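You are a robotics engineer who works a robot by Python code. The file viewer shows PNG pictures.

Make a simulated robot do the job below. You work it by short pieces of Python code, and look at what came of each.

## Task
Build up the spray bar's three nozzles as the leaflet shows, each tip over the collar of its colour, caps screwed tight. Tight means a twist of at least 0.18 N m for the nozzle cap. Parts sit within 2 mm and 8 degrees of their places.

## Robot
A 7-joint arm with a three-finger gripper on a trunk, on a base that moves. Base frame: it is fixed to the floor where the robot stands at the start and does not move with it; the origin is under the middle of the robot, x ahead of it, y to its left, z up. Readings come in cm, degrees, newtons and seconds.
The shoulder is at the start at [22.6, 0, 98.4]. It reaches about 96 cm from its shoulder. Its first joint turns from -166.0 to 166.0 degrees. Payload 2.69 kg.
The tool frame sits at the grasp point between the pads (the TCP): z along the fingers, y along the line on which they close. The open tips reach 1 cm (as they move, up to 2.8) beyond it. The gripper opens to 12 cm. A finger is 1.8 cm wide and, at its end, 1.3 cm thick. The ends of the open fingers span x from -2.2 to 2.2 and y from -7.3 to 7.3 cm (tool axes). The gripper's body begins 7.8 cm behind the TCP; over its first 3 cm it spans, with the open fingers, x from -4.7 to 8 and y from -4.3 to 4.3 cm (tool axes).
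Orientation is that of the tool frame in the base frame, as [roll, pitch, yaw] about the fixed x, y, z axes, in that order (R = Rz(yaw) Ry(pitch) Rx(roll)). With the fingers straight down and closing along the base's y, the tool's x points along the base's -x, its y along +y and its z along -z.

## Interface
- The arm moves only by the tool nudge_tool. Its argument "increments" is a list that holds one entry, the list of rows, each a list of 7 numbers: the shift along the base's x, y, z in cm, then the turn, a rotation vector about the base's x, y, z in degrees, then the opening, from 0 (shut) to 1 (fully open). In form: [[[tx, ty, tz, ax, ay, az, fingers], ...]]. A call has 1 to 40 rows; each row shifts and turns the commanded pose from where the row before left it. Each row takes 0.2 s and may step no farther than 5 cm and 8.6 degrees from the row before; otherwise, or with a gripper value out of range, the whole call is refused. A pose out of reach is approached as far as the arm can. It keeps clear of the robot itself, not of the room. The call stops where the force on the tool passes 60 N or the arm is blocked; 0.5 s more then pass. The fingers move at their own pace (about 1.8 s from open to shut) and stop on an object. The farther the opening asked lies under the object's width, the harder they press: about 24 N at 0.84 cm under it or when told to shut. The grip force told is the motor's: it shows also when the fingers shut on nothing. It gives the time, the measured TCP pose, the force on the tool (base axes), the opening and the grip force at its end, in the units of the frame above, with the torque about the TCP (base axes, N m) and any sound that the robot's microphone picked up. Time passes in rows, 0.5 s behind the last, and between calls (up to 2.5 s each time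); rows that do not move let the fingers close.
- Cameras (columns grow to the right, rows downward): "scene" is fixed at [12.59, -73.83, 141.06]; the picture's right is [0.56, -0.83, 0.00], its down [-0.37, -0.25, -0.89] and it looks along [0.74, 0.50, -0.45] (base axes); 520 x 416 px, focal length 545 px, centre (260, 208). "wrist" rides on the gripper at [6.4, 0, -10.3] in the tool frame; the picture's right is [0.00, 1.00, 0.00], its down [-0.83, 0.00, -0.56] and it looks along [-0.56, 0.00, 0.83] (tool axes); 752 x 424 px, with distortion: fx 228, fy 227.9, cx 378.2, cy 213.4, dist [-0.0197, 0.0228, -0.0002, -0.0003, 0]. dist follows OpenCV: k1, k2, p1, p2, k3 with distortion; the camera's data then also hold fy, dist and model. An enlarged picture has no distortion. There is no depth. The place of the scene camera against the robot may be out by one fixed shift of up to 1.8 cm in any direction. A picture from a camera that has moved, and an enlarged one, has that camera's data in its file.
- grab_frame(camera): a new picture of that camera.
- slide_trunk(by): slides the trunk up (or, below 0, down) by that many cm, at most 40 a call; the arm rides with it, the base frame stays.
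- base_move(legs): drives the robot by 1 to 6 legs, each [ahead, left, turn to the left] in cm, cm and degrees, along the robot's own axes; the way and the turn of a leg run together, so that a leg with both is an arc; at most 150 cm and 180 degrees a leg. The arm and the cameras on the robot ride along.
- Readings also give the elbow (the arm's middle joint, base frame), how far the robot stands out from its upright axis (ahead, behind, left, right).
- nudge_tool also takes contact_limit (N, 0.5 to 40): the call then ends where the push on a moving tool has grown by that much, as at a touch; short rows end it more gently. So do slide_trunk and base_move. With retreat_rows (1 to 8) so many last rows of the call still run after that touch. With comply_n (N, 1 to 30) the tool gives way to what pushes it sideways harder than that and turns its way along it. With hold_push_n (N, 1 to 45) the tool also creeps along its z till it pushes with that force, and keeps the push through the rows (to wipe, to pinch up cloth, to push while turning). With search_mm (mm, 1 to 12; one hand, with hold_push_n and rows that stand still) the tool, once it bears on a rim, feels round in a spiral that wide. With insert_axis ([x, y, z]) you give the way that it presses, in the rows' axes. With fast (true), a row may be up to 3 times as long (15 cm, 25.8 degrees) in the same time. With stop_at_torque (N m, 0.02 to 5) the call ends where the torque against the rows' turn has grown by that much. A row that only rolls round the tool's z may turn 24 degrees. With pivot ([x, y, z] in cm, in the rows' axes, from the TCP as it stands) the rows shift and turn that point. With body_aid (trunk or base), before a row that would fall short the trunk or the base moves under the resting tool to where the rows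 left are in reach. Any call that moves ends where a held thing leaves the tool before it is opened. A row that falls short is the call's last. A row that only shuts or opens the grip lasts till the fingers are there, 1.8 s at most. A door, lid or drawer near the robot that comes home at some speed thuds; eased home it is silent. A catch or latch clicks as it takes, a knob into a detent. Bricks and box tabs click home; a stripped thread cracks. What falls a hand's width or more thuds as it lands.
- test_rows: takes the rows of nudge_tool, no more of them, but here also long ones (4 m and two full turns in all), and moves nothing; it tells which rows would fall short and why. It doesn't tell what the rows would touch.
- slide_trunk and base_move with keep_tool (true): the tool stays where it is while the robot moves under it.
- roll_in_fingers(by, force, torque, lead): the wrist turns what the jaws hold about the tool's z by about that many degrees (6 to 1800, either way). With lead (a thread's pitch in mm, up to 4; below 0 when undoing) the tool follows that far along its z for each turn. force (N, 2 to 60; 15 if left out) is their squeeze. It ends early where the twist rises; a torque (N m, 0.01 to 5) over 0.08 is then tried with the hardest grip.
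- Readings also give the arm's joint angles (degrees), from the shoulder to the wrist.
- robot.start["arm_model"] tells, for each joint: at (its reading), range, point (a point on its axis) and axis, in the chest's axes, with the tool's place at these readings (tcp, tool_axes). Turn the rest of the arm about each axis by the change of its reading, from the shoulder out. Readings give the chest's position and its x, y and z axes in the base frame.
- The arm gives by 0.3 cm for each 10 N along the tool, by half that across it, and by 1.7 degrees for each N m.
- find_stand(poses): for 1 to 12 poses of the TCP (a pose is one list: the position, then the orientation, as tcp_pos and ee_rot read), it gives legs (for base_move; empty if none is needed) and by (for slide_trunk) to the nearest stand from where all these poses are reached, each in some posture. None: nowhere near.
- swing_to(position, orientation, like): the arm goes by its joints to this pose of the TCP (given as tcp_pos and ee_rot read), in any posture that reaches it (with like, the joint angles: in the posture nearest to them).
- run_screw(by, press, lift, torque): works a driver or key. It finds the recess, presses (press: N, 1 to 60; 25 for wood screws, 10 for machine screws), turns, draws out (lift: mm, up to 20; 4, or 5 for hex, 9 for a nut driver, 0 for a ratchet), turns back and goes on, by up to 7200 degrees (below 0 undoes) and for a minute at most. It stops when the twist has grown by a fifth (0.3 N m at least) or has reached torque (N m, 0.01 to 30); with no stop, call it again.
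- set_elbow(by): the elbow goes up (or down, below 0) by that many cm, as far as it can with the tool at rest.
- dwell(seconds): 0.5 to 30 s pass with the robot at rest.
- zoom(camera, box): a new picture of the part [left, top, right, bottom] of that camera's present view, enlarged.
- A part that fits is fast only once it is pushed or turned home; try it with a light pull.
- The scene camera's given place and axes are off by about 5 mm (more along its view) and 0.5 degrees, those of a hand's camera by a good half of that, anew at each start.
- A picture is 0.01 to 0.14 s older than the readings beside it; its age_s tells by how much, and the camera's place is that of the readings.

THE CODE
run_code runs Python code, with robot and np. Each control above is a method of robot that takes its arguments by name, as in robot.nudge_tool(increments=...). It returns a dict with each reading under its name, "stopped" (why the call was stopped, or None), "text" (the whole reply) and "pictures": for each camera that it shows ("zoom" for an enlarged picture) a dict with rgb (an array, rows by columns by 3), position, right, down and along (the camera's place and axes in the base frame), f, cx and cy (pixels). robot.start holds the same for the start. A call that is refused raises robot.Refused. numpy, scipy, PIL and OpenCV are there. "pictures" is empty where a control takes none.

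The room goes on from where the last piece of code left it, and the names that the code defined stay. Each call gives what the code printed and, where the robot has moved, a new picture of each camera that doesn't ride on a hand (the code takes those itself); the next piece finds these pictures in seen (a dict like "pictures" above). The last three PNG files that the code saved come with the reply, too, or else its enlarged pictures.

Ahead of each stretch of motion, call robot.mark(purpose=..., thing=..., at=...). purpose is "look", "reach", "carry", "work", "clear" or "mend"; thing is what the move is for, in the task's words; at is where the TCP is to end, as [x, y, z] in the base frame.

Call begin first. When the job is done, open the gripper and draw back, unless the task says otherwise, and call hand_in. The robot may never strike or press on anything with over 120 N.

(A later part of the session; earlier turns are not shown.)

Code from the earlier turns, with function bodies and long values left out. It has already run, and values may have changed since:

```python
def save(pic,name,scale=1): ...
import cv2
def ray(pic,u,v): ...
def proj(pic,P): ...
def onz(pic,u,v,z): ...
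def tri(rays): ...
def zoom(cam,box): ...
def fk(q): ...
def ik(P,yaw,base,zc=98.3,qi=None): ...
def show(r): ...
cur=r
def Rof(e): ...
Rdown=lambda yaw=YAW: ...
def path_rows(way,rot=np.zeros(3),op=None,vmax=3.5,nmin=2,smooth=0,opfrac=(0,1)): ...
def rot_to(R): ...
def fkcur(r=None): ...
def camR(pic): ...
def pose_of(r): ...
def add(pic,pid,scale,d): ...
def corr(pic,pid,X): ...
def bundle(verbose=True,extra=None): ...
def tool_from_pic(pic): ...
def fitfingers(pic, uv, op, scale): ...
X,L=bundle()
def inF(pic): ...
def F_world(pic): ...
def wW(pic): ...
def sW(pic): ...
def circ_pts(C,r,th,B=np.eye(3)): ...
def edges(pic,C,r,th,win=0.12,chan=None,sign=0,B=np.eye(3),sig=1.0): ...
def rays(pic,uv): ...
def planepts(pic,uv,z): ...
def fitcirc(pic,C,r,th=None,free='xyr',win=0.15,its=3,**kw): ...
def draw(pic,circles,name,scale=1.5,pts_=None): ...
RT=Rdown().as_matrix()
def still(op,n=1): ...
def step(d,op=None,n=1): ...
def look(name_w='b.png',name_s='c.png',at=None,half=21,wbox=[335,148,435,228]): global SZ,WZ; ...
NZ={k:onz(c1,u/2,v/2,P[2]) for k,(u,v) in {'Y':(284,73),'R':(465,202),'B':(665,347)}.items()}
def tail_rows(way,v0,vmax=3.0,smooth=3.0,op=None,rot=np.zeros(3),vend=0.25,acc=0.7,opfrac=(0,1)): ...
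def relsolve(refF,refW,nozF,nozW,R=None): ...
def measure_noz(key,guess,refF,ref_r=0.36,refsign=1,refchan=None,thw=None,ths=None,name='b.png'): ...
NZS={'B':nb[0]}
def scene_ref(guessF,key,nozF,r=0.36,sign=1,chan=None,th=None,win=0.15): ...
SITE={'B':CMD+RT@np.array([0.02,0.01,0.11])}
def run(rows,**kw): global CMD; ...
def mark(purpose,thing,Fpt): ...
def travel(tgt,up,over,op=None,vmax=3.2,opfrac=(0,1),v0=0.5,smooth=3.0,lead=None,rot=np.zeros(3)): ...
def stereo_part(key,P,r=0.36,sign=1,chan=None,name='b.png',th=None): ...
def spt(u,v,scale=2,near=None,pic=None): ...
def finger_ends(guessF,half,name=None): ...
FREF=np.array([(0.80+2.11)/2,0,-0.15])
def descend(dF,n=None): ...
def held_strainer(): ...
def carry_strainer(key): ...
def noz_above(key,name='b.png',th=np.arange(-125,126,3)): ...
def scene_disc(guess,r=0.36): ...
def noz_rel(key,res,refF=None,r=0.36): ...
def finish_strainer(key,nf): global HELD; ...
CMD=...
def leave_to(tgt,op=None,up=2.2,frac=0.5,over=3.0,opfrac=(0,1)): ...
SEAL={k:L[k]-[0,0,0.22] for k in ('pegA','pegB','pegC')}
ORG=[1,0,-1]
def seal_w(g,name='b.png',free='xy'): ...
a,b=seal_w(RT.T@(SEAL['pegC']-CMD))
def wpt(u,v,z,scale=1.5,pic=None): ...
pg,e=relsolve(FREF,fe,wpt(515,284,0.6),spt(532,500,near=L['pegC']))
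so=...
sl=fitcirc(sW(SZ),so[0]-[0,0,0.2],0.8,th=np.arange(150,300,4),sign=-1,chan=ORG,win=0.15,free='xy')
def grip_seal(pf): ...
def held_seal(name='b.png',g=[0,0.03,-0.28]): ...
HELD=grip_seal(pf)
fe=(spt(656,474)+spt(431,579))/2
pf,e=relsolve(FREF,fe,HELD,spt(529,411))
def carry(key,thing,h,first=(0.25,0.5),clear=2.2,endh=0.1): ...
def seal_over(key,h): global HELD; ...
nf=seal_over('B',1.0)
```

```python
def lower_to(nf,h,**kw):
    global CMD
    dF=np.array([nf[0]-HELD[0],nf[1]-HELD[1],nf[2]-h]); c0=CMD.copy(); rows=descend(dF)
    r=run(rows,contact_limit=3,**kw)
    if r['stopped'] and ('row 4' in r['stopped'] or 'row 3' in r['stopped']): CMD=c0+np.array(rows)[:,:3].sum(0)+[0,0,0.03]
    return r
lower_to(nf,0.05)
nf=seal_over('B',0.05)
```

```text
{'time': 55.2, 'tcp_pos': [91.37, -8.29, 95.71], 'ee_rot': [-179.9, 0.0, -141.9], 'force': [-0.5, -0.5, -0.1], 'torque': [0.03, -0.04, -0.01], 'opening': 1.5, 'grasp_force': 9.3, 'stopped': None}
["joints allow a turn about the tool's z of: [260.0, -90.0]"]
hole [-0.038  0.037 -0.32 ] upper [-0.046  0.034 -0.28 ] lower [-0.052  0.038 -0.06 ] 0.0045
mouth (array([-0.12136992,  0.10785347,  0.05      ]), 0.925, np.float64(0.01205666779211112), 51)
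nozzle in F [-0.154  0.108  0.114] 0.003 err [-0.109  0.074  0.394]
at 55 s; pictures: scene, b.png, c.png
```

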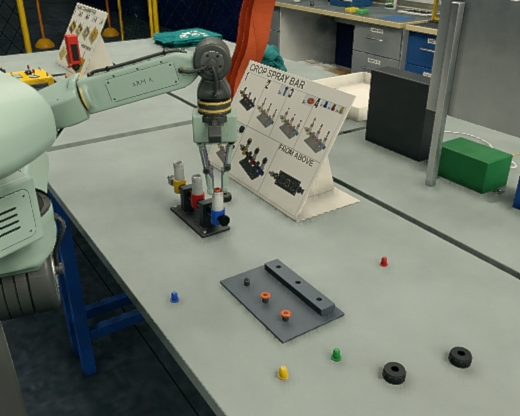

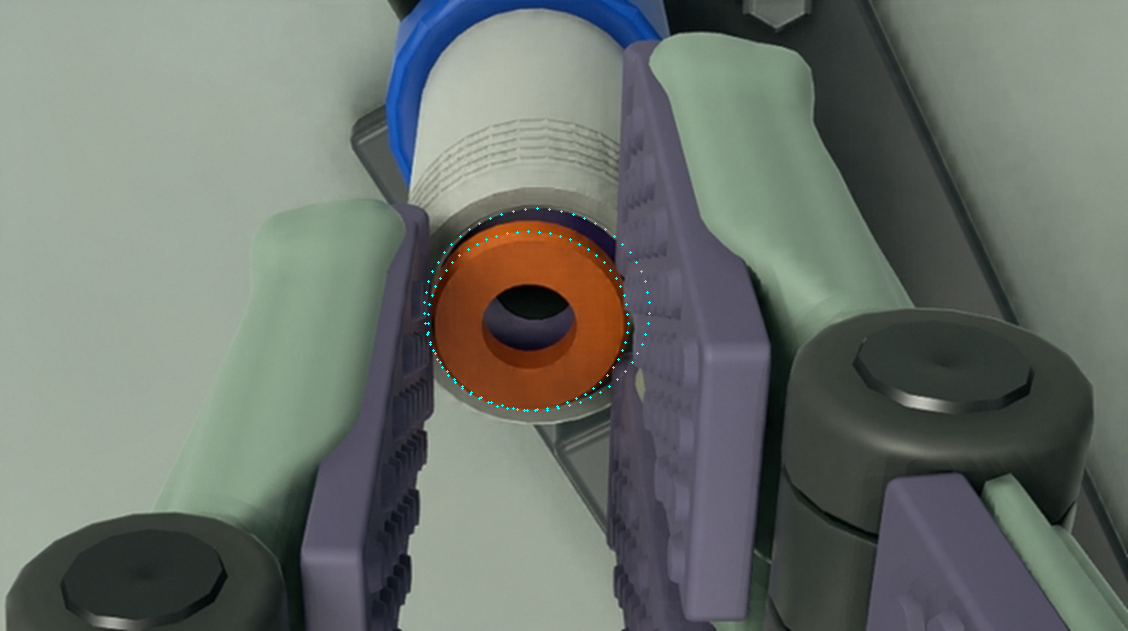

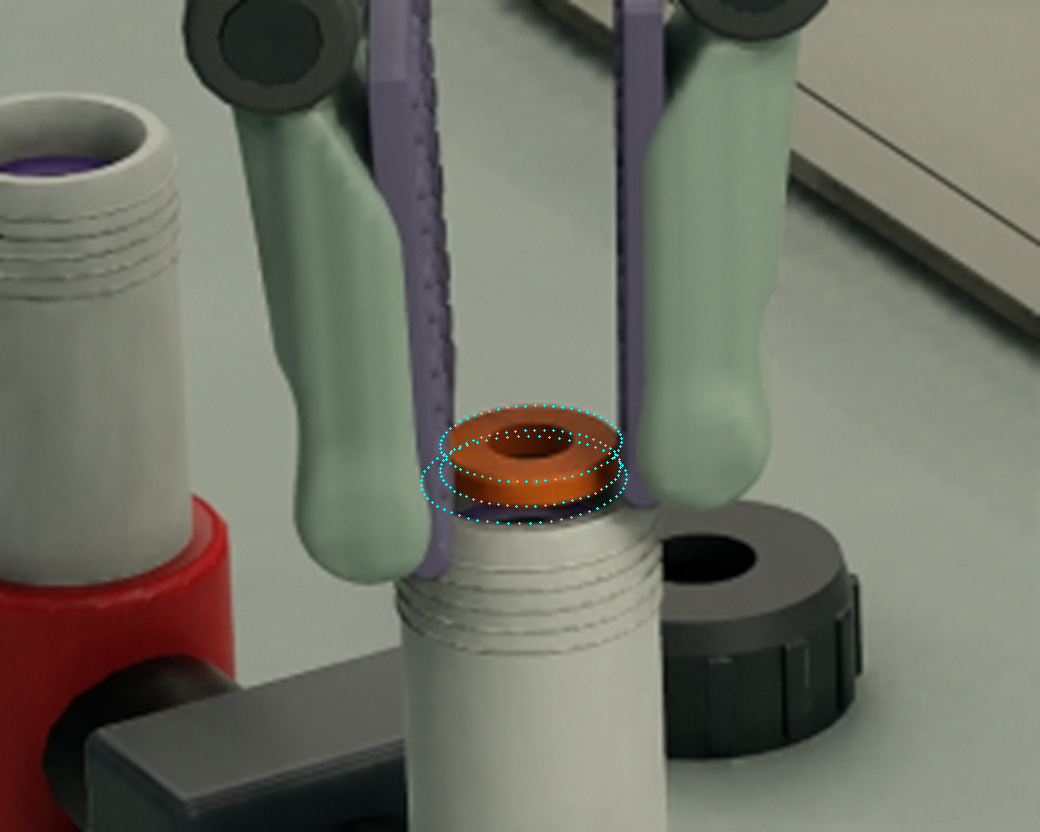

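```python
def trim(nf,h=0.04,gain=0.85):
    global CMD
    dF=np.array([(nf[0]-HELD[0])*gain,(nf[1]-HELD[1])*gain,max(nf[2]-h,0)]); c0=CMD.copy(); d=RT@dF; print('trim',dF.round(3))
    r=run(step(d)); return r
trim(nf,0.06)
nf=seal_over('B',0.05)
```

```text
trim [-0.092  0.063  0.054]
{'time': 55.6, 'tcp_pos': [91.25, -8.27, 95.63], 'ee_rot': [-179.8, -0.1, -141.9], 'force': [1.0, 0.3, -0.3], 'torque': [0.0, 0.02, 0.03], 'opening': 1.5, 'grasp_force': 9.3, 'stopped': None}
["joints allow a turn about the tool's z of: [260.0, -90.0]"]
hole [-0.037  0.038 -0.32 ] upper [-0.045  0.032 -0.28 ] lower [-0.053  0.037 -0.06 ] 0.0052
mouth (array([-1.66577935e-02,  8.83524213e-05,  5.00000000e-02]), 0.925, np.float64(0.005266028604109518), 51)
nozzle in F [-0.025  0.006  0.067] 0.021 err [ 0.02  -0.027  0.347]
at 56 s; pictures: scene, b.png, c.png
```

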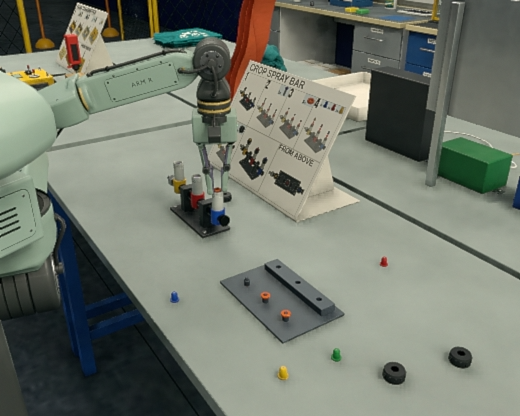

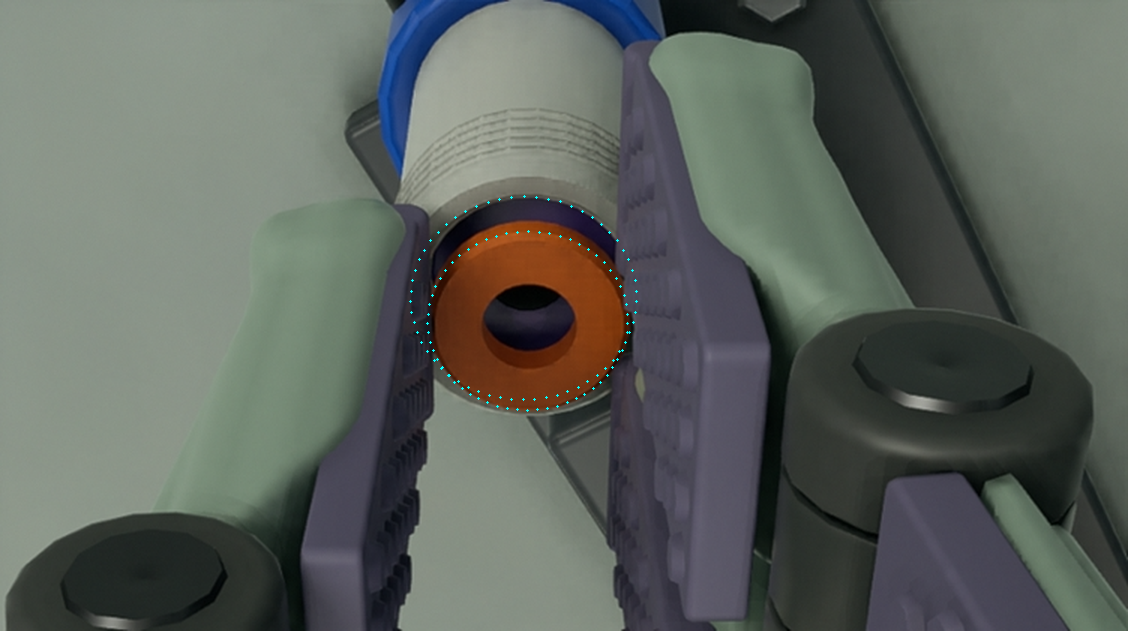

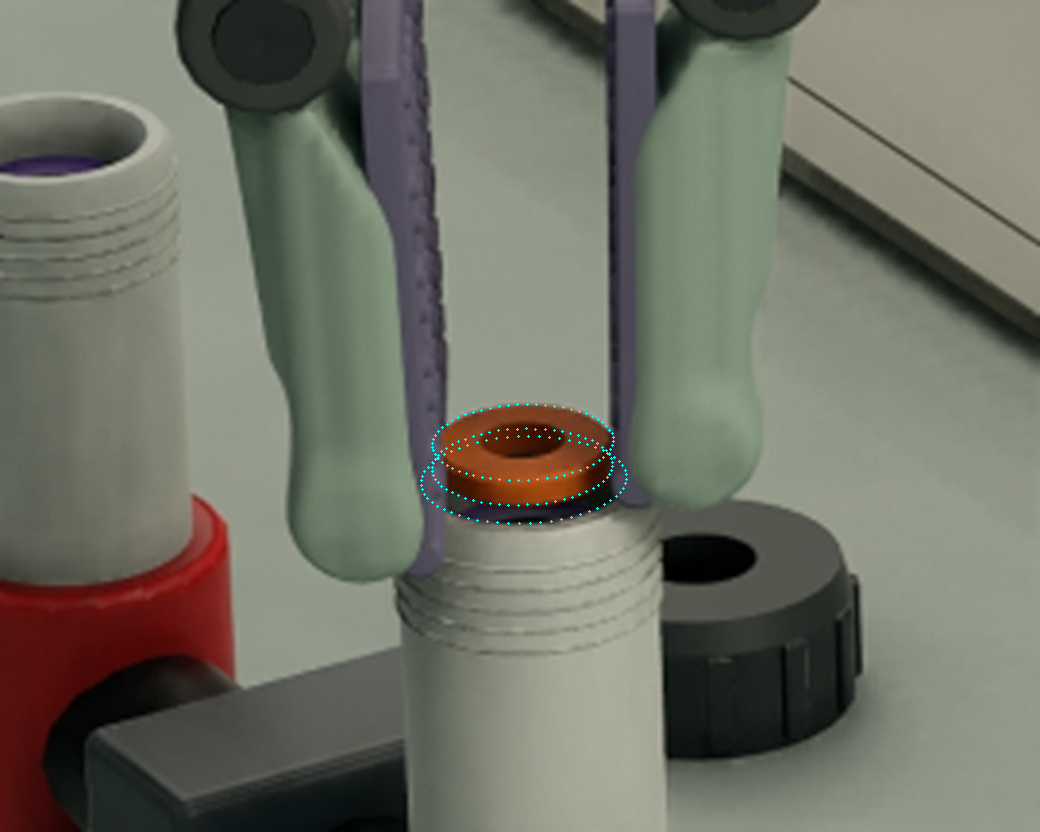

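```python
def release_seal(key,nf):
    robot.mark(purpose='clear',thing='seal',at=list(cur['tcp_pos']))
    run(still(2.7,1)); SITE[key]=(SITE[key]+CMD+RT@nf)/2
    look(at=NZ[key]+[0,0,0.6],half=18)
    print('mouth',fitcirc(inF(WZ),nf,0.925,sign=1,win=0.08,free='xy',chan=[0,0,1]),'hole',fitcirc(inF(WZ),nf+[0,0,0.22],0.365,th=np.arange(-80,81,4),sign=1,chan=ORG,free='xy'))
release_seal('B',nf)
```

```text
{'time': 56.1, 'tcp_pos': [91.25, -8.27, 95.63], 'ee_rot': [-179.8, -0.1, -141.9], 'force': [0.5, 0.5, -0.4], 'torque': [-0.02, 0.0, 0.0], 'opening': 2.65, 'grasp_force': 0.0, 'stopped': None}
['mean force: [0.03, -0.26, -0.18]', "joints allow a turn about the tool's z of: [260.0, -90.0]"]
mouth (array([0.00726911, 0.01090598, 0.06712003]), 0.925, np.float64(0.005482162478991581), 79) hole (array([-0.02992086,  0.02620195,  0.28712003]), 0.365, np.float64(0.002264401382565784), 41)
at 56 s; pictures: scene, b.png, c.png
```

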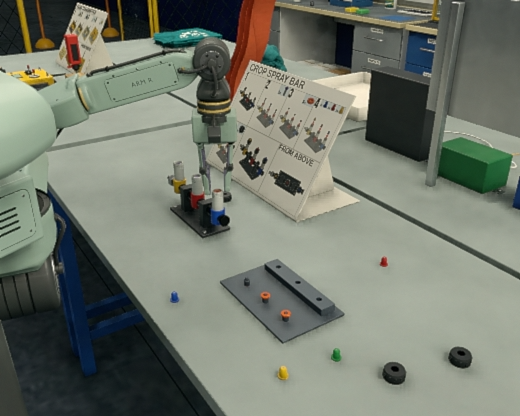

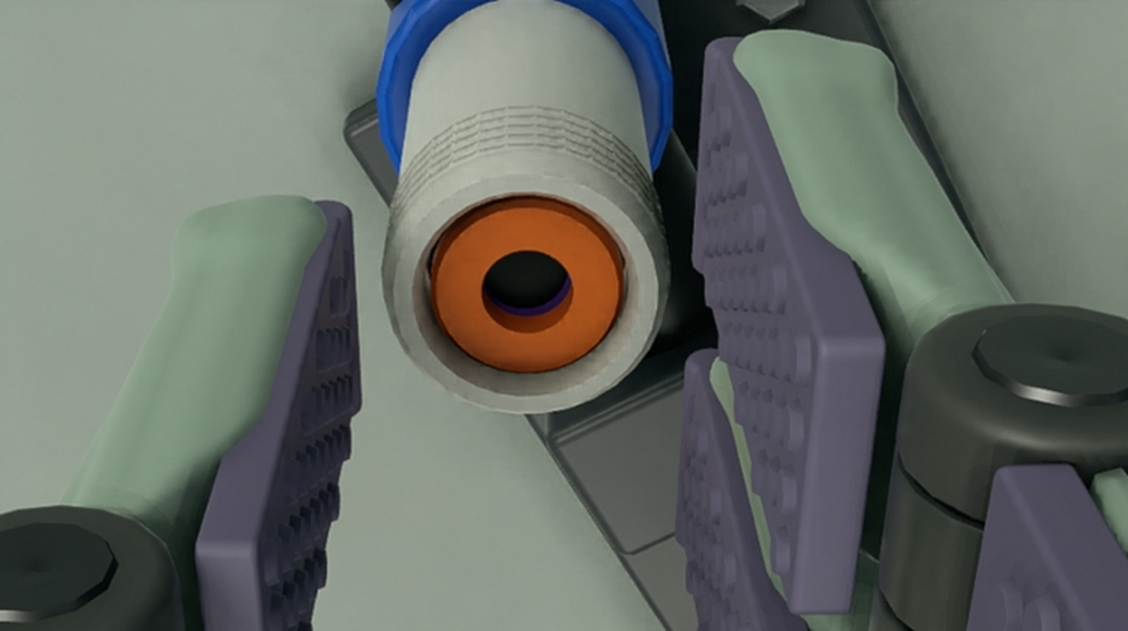

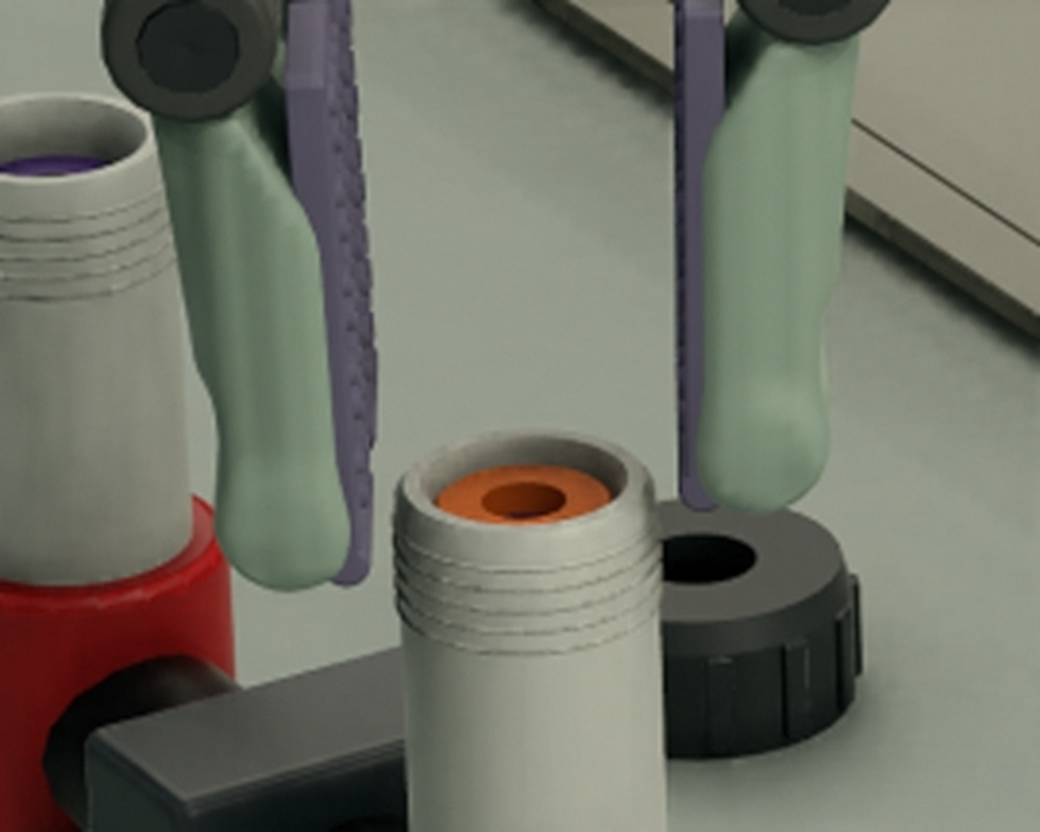

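```python
SOFF=np.array([0.02,0,0])+RT@np.array([-0.051,-0.082,0])+[0,0,0.14]   # what the first seal showed
mark('reach','seal',SEAL['pegB']+SOFF-[0,0,0.32])
r=run(leave_to(SEAL['pegB']+SOFF*[0.6,0.6,1]+[0,0,0.7],frac=0.4))
look(half=18)
a,b=seal_w(RT.T@(SEAL['pegB']+SOFF-CMD))
```

```text
B least height 0.52
{'time': 59.4, 'tcp_pos': [77.13, -29.53, 87.51], 'ee_rot': [-179.9, 0.0, -141.9], 'force': [0.7, 0.3, 0.3], 'torque': [0.01, -0.01, -0.01], 'opening': 2.65, 'grasp_force': 0.0, 'stopped': None}
["joints allow a turn about the tool's z of: [300.0, -50.0]"]
hole (array([-0.08323795, -0.01458322,  0.7       ]), np.float64(0.3769953174028849), np.float64(0.001685939386523172), 75) 
outer (array([-0.08084399, -0.01590467,  0.75      ]), np.float64(0.8032192034464215), np.float64(0.001542215671392122), 53)
at 59 s; pictures: scene, c.png, b.png
```

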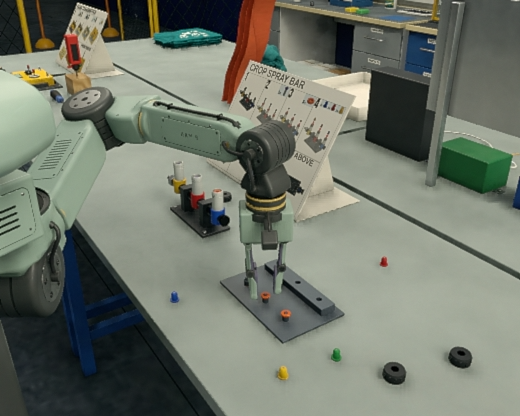

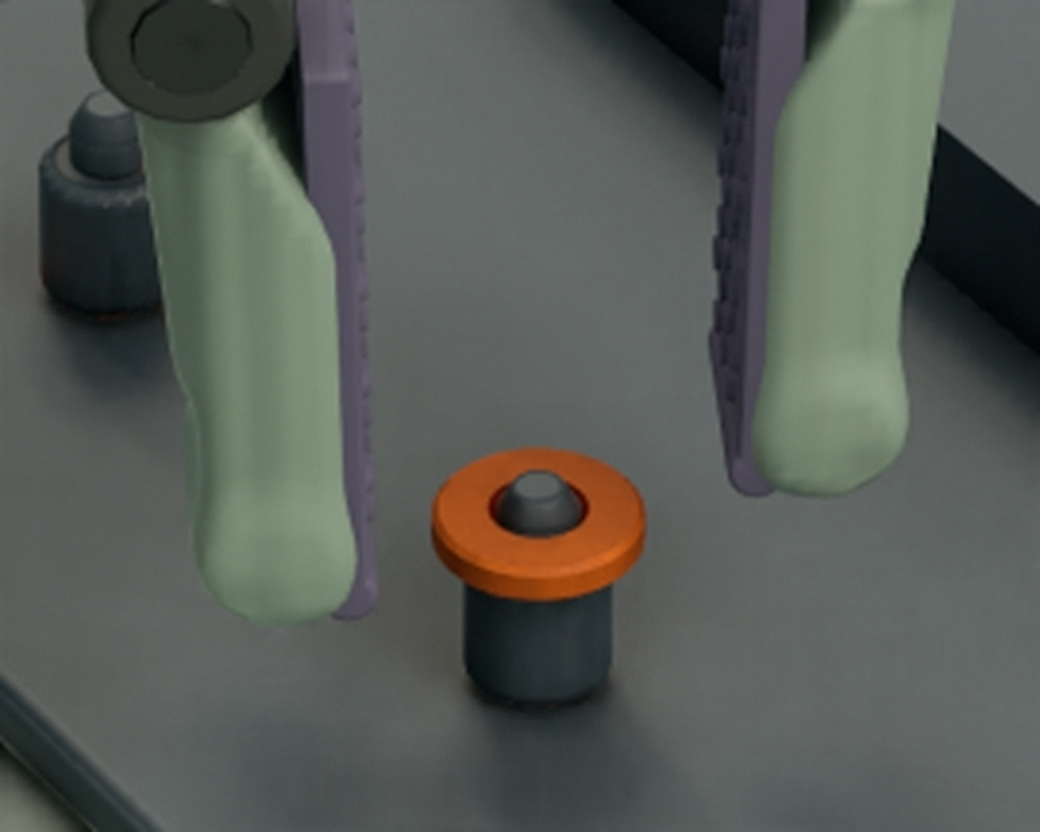

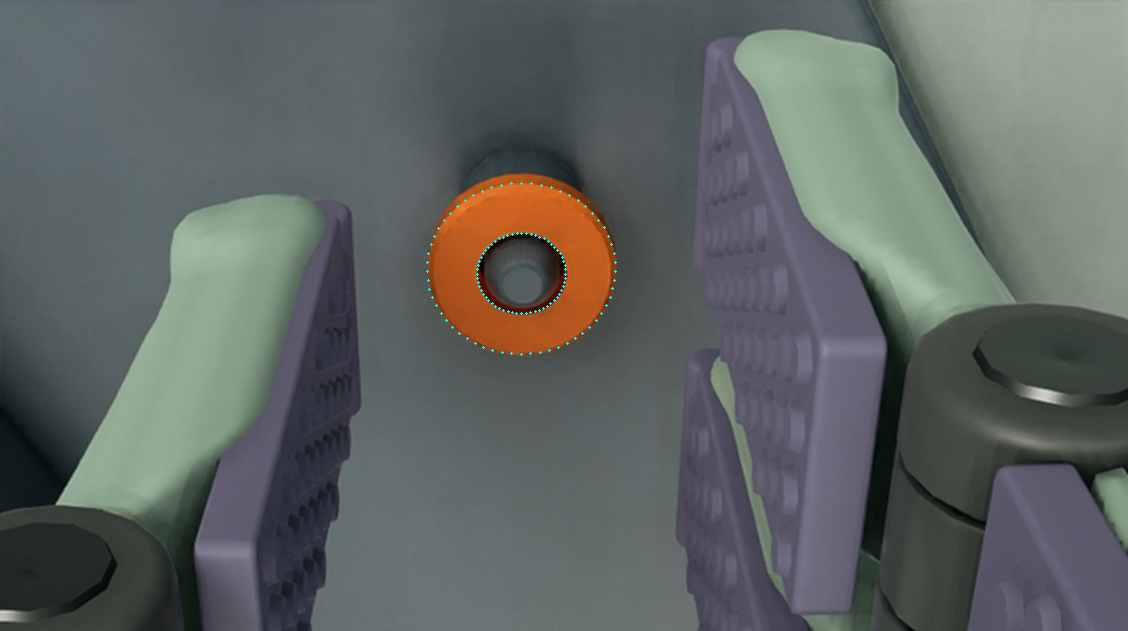

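```python
def seal_stereo(key,sn,dn,cen):
    fe=(spt(*sn)+spt(*dn))/2
    so=fitcirc(sW(SZ),onz(sW(SZ),cen[0]/2,cen[1]/2,SEAL[key][2]-0.04),0.8,th=np.arange(-45,130,4),sign=-1,chan=ORG,win=0.12,free='xy')
    pf,e=relsolve(FREF,fe,b[0],so[0]); print('upper edge',pf,e); return pf
pf=seal_stereo('pegB',(753,472),(353,594),(539,513))
assert abs(pf[2]-0.72)<0.12
HELD=grip_seal(pf+[0,0,0.01])
```

```text
upper edge [-0.10042493 -0.01344397  0.7897371 ] 0.007351289864715227
{'time': 61.0, 'tcp_pos': [77.15, -29.42, 86.55], 'ee_rot': [-179.8, 0.0, -141.9], 'force': [0.2, -1.7, -0.1], 'torque': [-0.05, -0.01, -0.01], 'opening': 1.52, 'grasp_force': 10.0, 'stopped': None}
['mean force: [0.34, 0.33, -0.05]', "joints allow a turn about the tool's z of: [300.0, -50.0]"]
hole [ 0.036 -0.006 -0.32 ] upper [ 0.021  0.069 -0.28 ] lower [ 0.024  0.009 -0.06 ] 0.0059
at 61 s; pictures: scene, c.png, b.png
```

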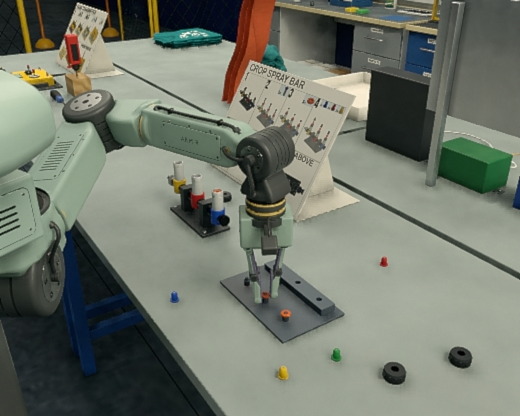

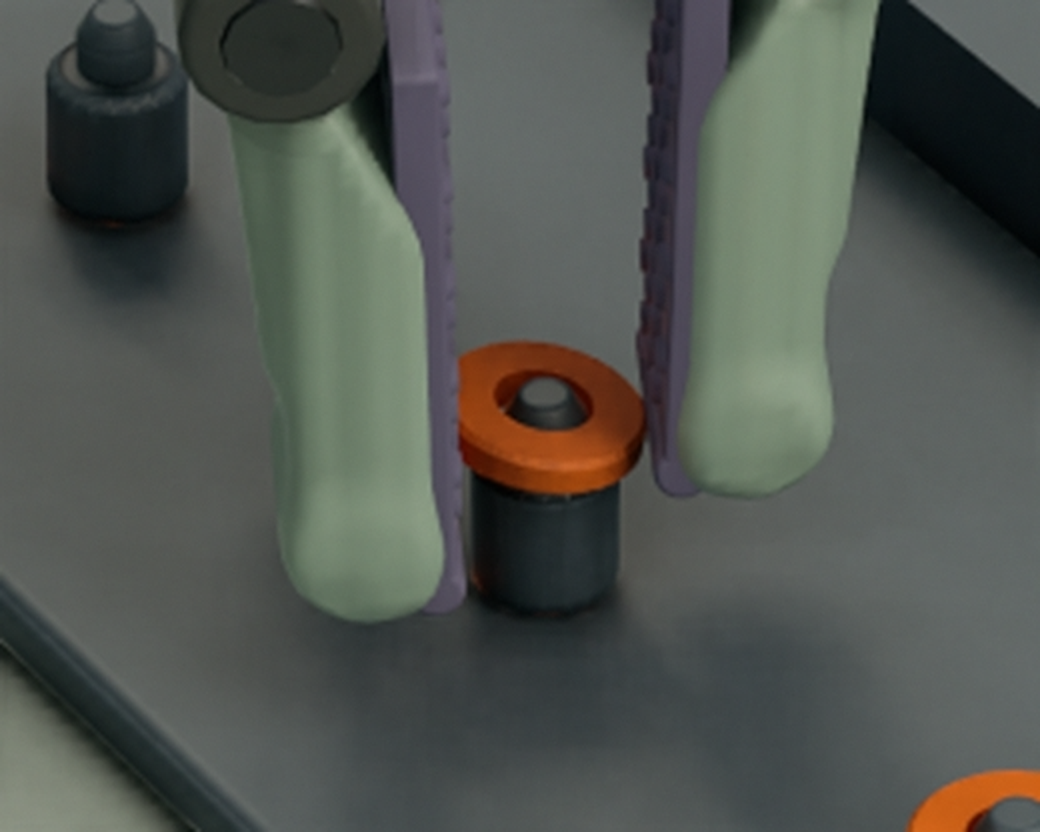

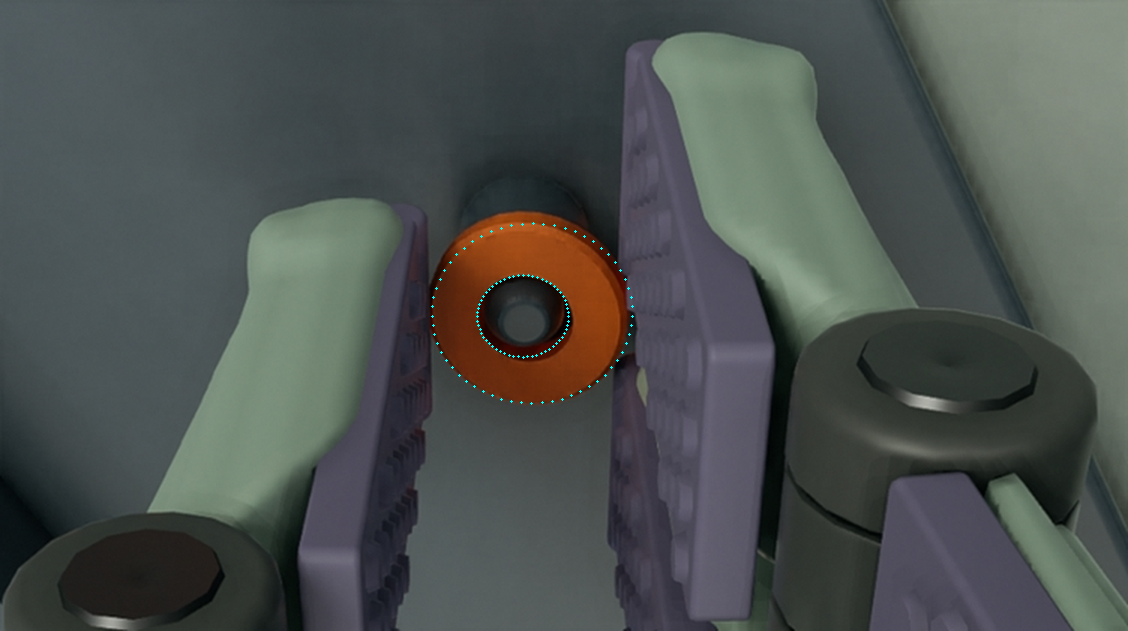

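```python
old=SZ; oldw=WZ
look(None,'c.png',half=12); 
wz=zoom('wrist',[362,168,402,204]); save(wz,'b.png',1.5)
print(robot.grab_frame(camera='wrist')['text'])
```

```text
taken
at 61 s; pictures: c.png, b.png
```

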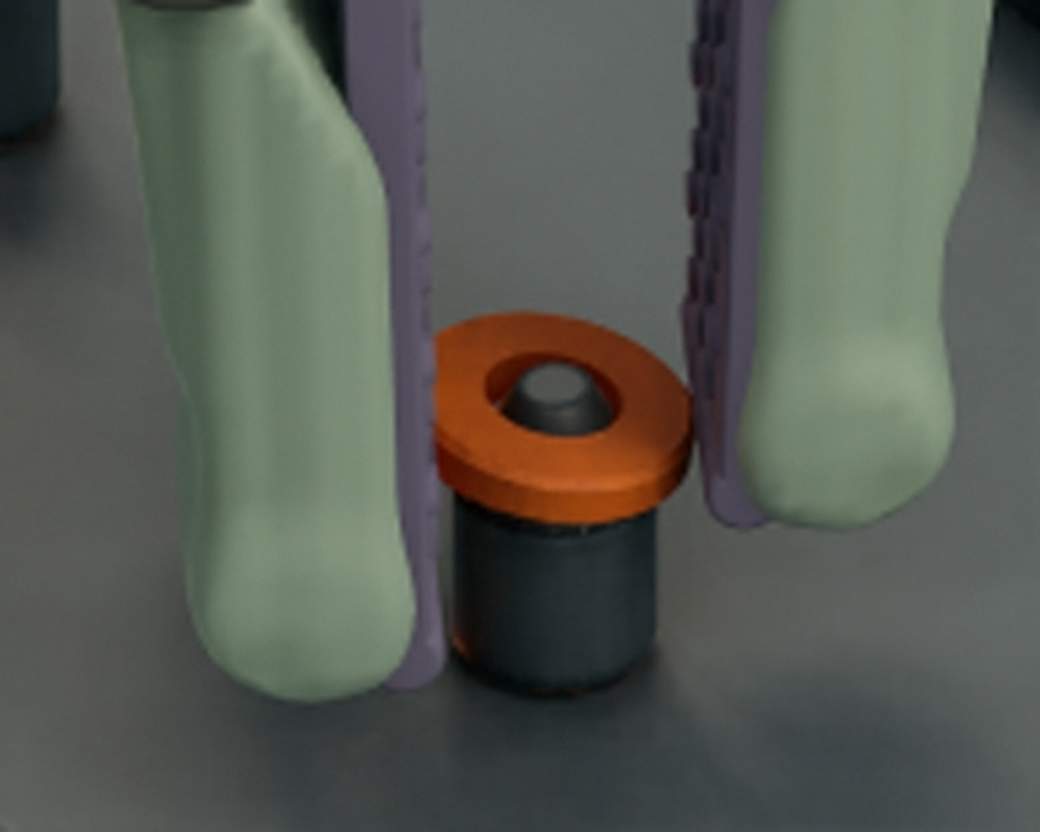

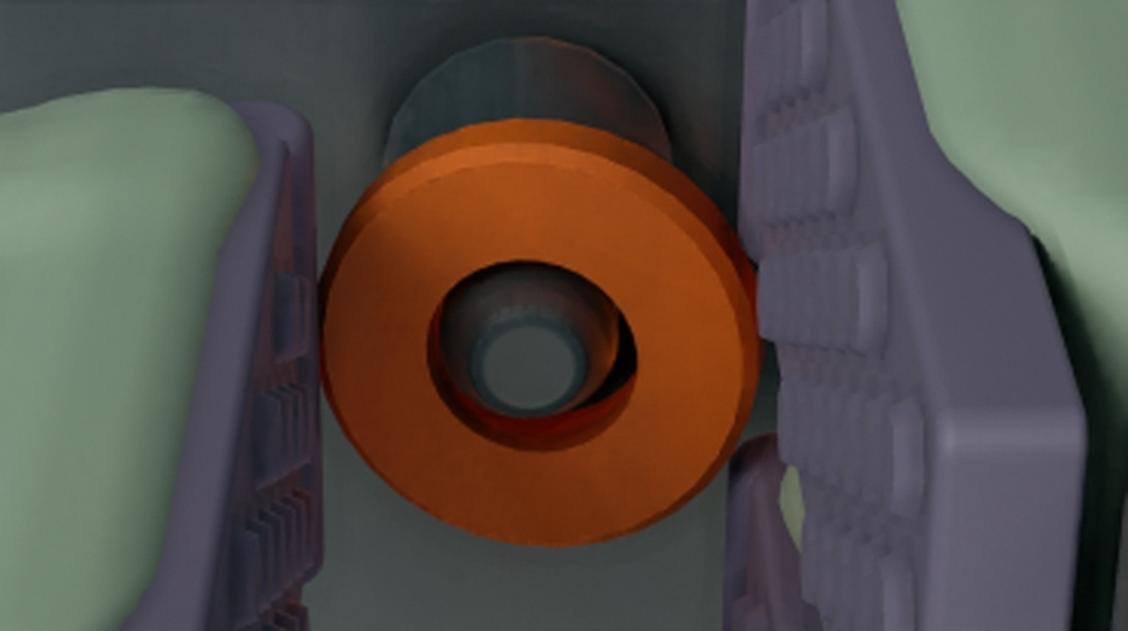

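```python
fe=(spt(740,497)+spt(412,657))/2
hp,e=relsolve(FREF+[0,0,-0.1],fe,wpt(532,354,-0.4,pic=wz),spt(554,394)); print('hole top centre',hp,e)
HELD=np.array([hp[0],hp[1]+0.025,hp[2]+0.04]); HOLE=hp
r=carry('R','seal',0.9)
look(at=NZ['R']+[0,0,0.6],half=18)
res=fitcirc(inF(WZ),[HELD[0],HELD[1],0.9],0.925,th=np.arange(-50,51,2),sign=1,win=0.15,free='xy',chan=[0,1,0]); print(res)
draw(inF(WZ),[(res[0],res[1]),(HOLE,0.375)],'b.png')
```

```text
hole top centre [ 0.10263958  0.01766128 -0.46532618] 0.009284206813568119
B least height 3.09
R least height 0.9
{'time': 65.1, 'tcp_pos': [94.92, 0.13, 96.45], 'ee_rot': [-179.9, -0.1, -141.9], 'force': [0.1, 0.4, -1.0], 'torque': [0.02, 0.01, -0.01], 'opening': 1.52, 'grasp_force': 9.6, 'stopped': None}
["joints allow a turn about the tool's z of: [240.0, -100.0]"]
(array([ 0.20196709, -0.01109365,  0.9       ]), 0.925, np.float64(0.005678676792564619), 51)
at 65 s; pictures: scene, c.png, b.png
```

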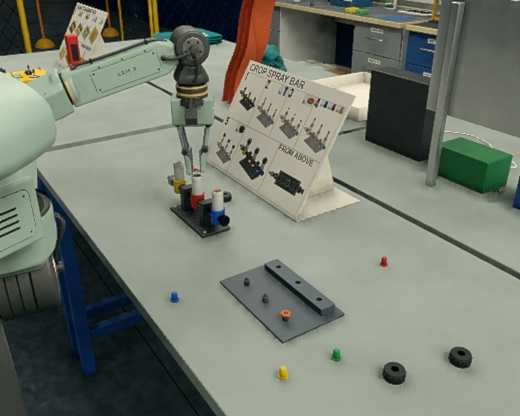

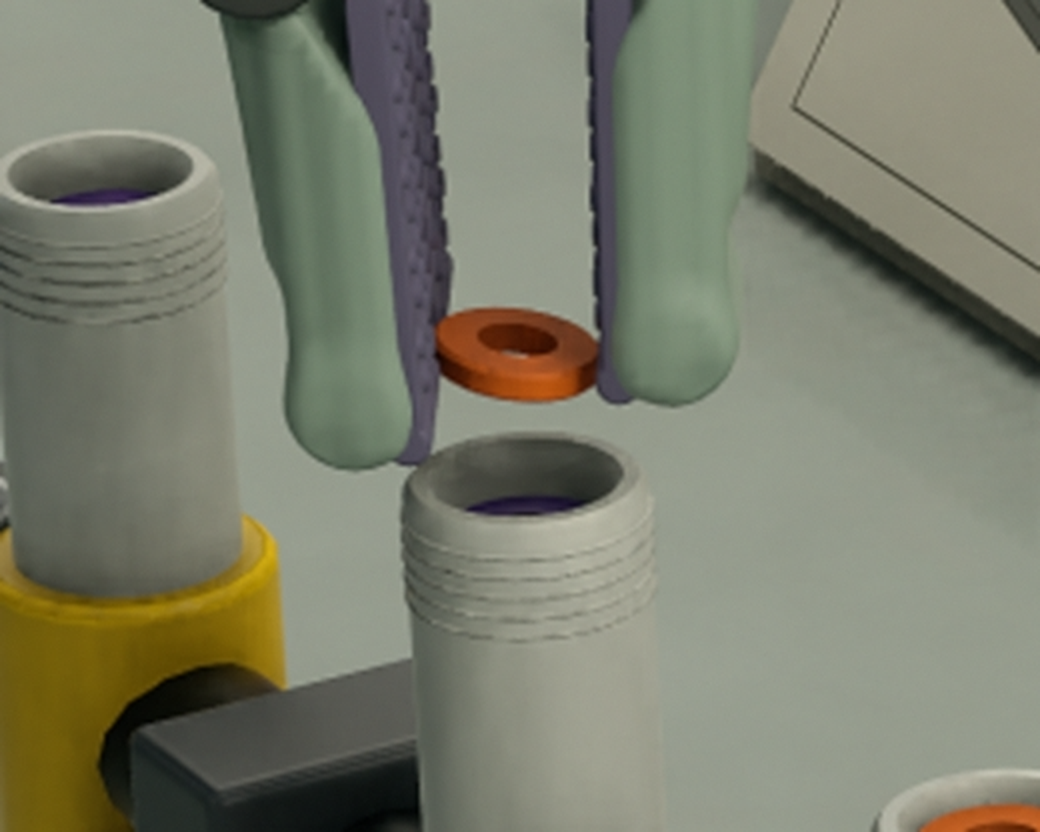

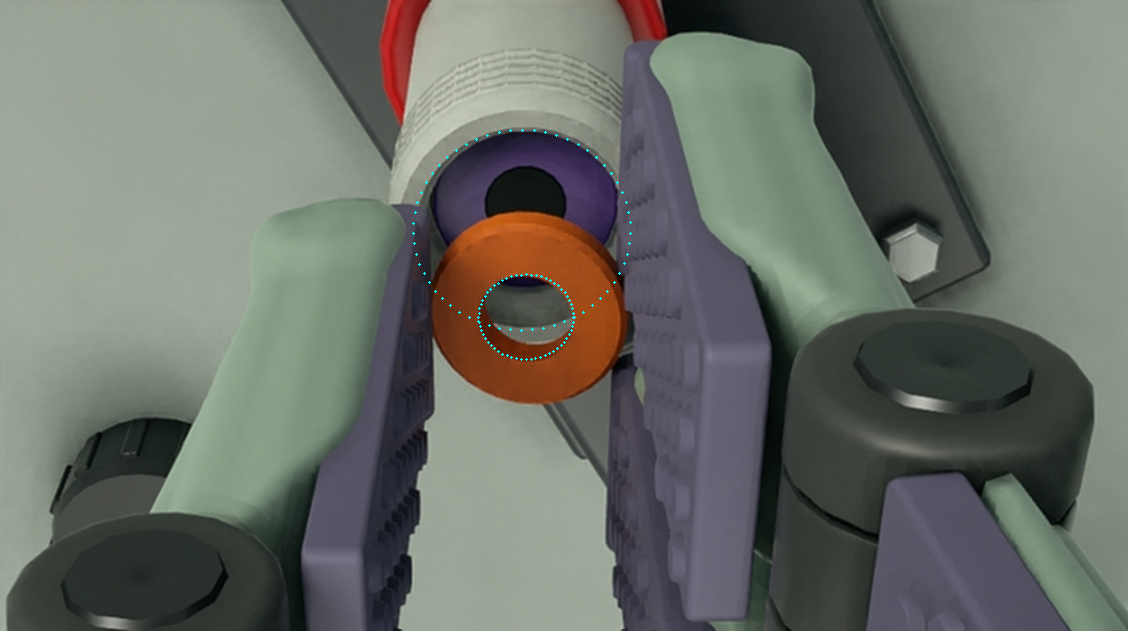

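```python
HOLE=wpt(526.5,317,HOLE[2]); HELD=np.array([HOLE[0],HOLE[1]+0.025,HOLE[2]+0.04])
nf,e=relsolve(HOLE,spt(517,339),res[0],NZS['R']); print(nf,e,nf-HELD)
lower_to(nf,0.05)
look(at=NZ['R']+[0,0,0.6],half=18)
res=fitcirc(inF(WZ),[HELD[0],HELD[1],0.05],0.925,th=np.arange(-50,51,2),sign=1,win=0.12,free='xy',chan=[0,1,0]); print(res)
draw(inF(WZ),[(res[0],res[1]),(HOLE,0.375)],'b.png')
```

```text
[ 0.20403601 -0.00628623  0.8964792 ] 0.01777777908989009 [ 0.0943286  -0.05030371  1.32180538]
{'time': 66.4, 'tcp_pos': [94.7, 0.04, 95.72], 'ee_rot': [-179.9, 0.0, -141.9], 'force': [0.5, 0.6, -0.2], 'torque': [-0.01, 0.0, 0.01], 'opening': 1.52, 'grasp_force': 9.3, 'stopped': None}
["joints allow a turn about the tool's z of: [250.0, -100.0]"]
(array([0.03085708, 0.07918023, 0.05      ]), 0.925, np.float64(0.007721051214892305), 51)
at 66 s; pictures: scene, c.png, b.png
```

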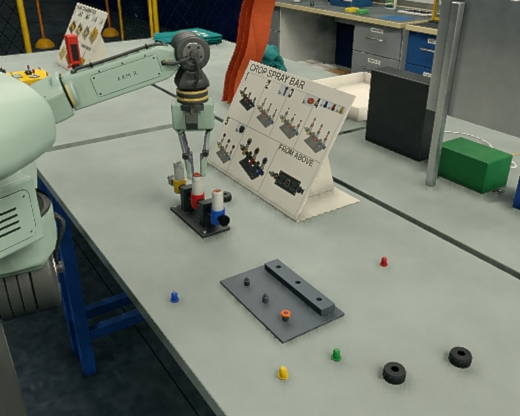

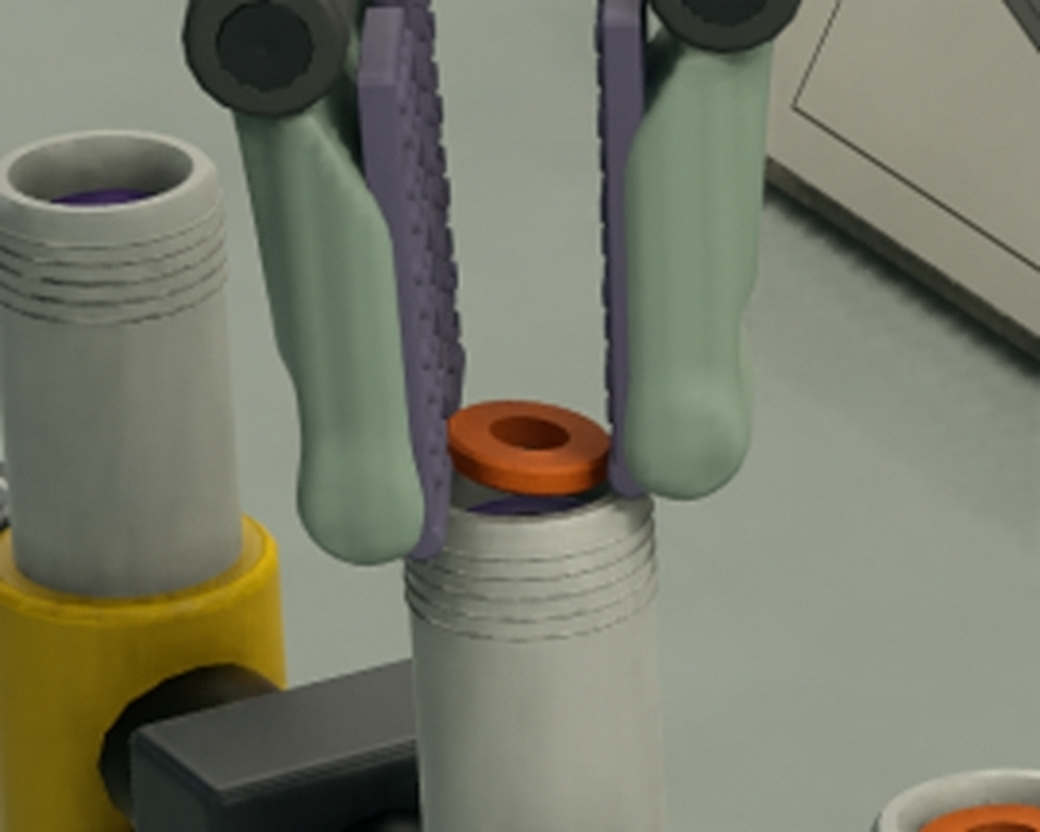

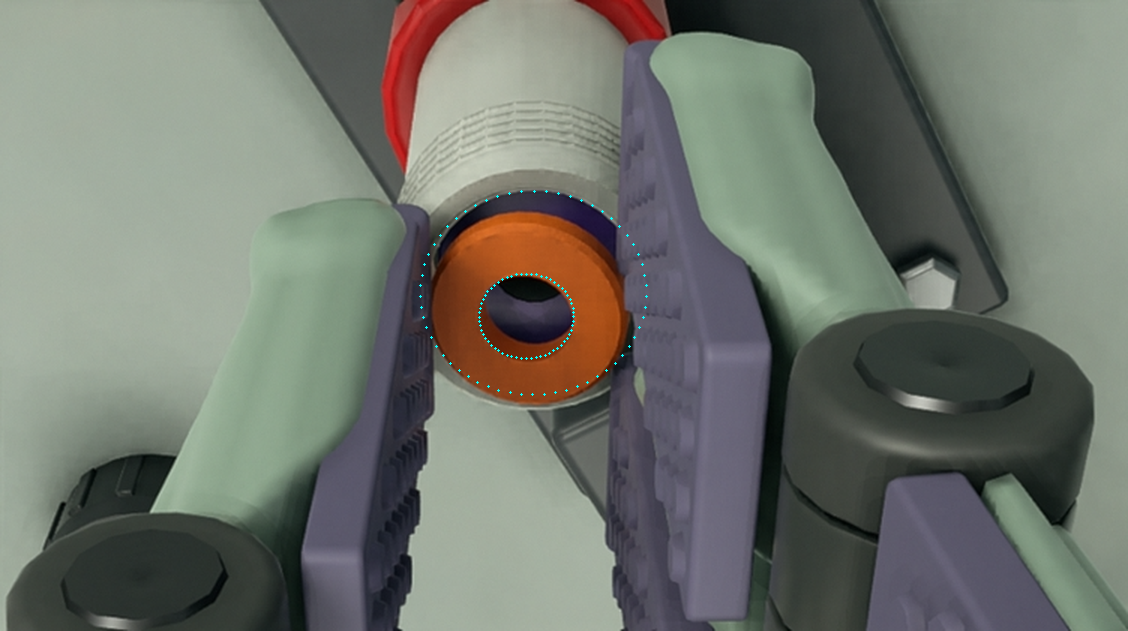

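```python
nf,e=relsolve(HOLE,spt(529.5,433.5),res[0],NZS['R']); print(nf,e,nf-HELD)
if np.linalg.norm((nf-HELD)[:2])>0.05:
    trim(nf,0.02,0.7)
    look(at=NZ['R']+[0,0,0.6],half=18)
    res=fitcirc(inF(WZ),[HELD[0],HELD[1],0.02],0.925,th=np.arange(-50,51,2),sign=1,win=0.12,free='xy',chan=[0,1,0]); print(res)
    draw(inF(WZ),[(res[0],res[1]),(HOLE,0.375)],'b.png')
```

```text
[ 0.0586745   0.08107863 -0.00501568] 0.009537338172485477 [-0.0510329   0.03706115  0.42031049]
trim [-0.036  0.026  0.   ]
{'time': 66.6, 'tcp_pos': [94.7, 0.05, 95.73], 'ee_rot': [-179.9, 0.0, -141.9], 'force': [-0.1, 0.5, 0.3], 'torque': [0.0, 0.03, 0.0], 'opening': 1.52, 'grasp_force': 8.7, 'stopped': None}
["joints allow a turn about the tool's z of: [250.0, -100.0]"]
(array([0.06269447, 0.05229758, 0.02      ]), 0.925, np.float64(0.006432986952246145), 51)
at 67 s; pictures: scene, c.png, b.png
```

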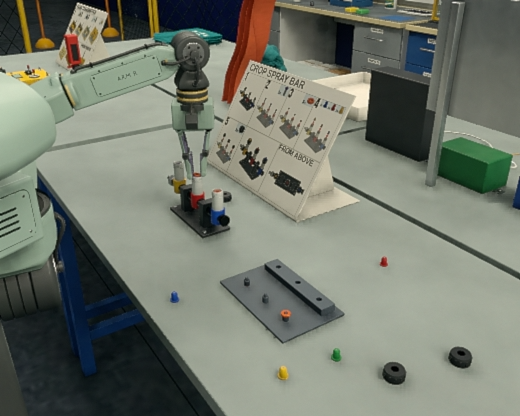

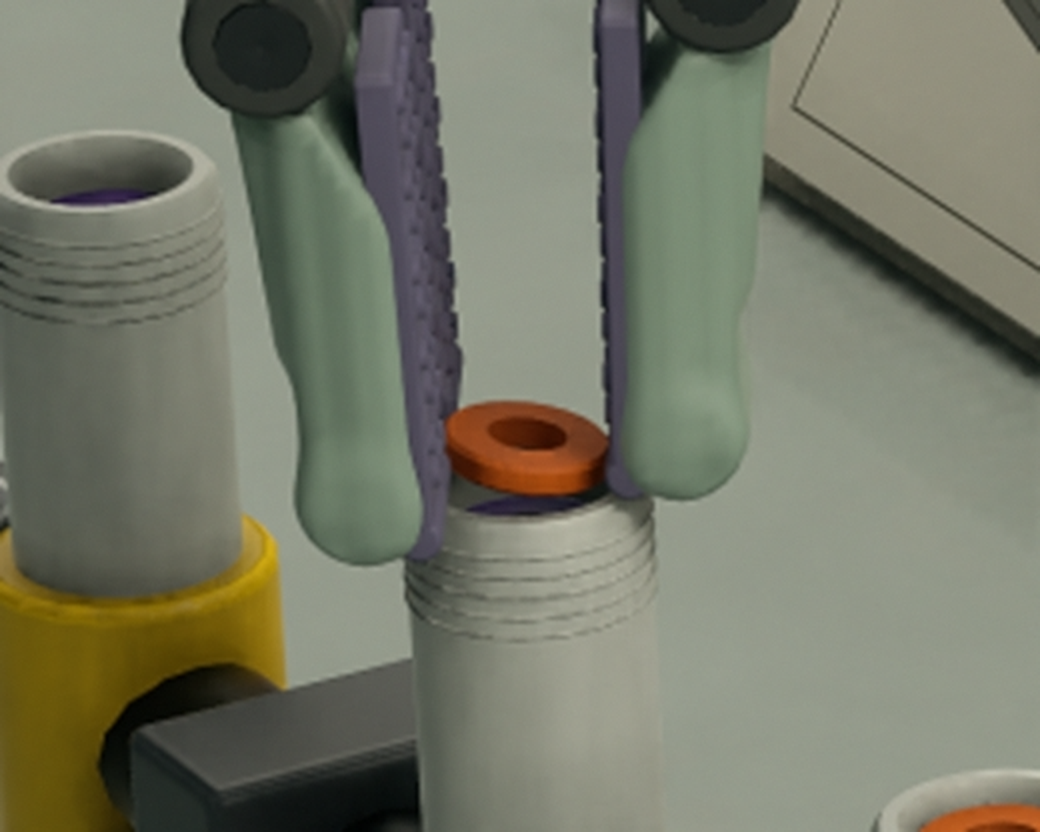

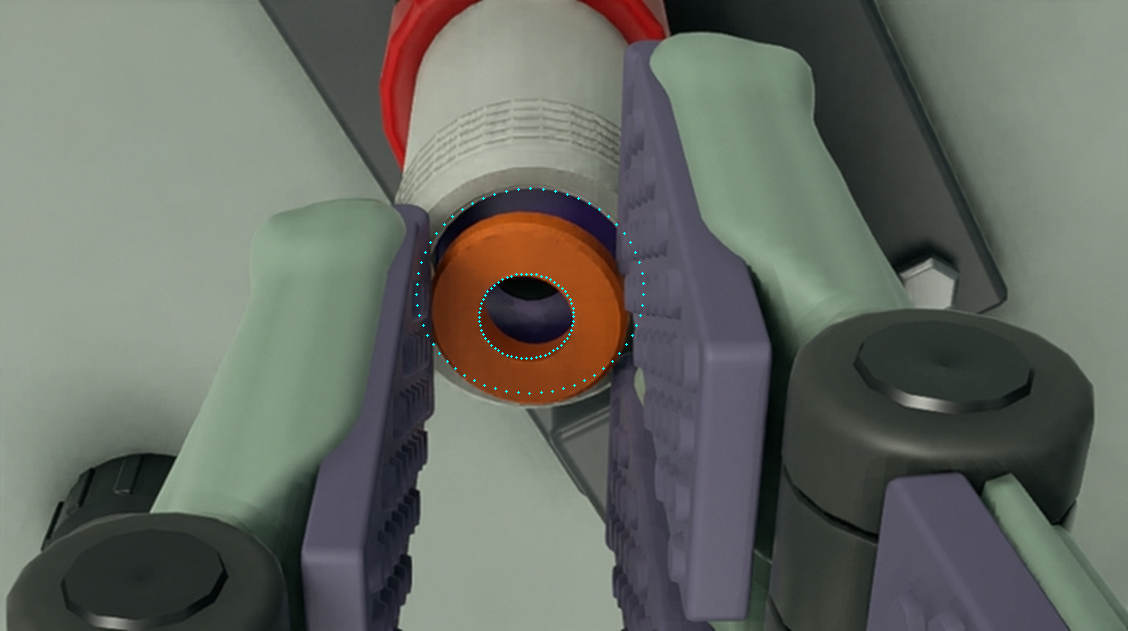

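```python
nf,e=relsolve(HOLE,spt(527,434),res[0],NZS['R']); print(nf,e,nf-HELD)
release_seal('R',nf)
```

```text
[ 0.08303929  0.05473966 -0.02014931] 0.010555816848956567 [-0.02666812  0.01072218  0.40517686]
{'time': 67.6, 'tcp_pos': [94.7, 0.05, 95.73], 'ee_rot': [-179.9, 0.0, -141.9], 'force': [-0.2, 0.4, 0.3], 'torque': [0.0, 0.01, 0.02], 'opening': 2.65, 'grasp_force': 0.1, 'stopped': None}
['mean force: [-0.1, 0.06, 0.11]', "joints allow a turn about the tool's z of: [250.0, -100.0]"]
mouth (array([ 0.11536804,  0.05582043, -0.02014931]), 0.925, np.float64(0.006407176534676151), 79) hole (array([0.13245145, 0.09888907, 0.19985069]), 0.365, np.float64(0.002584941051205436), 41)
at 68 s; pictures: scene, b.png, c.png
```

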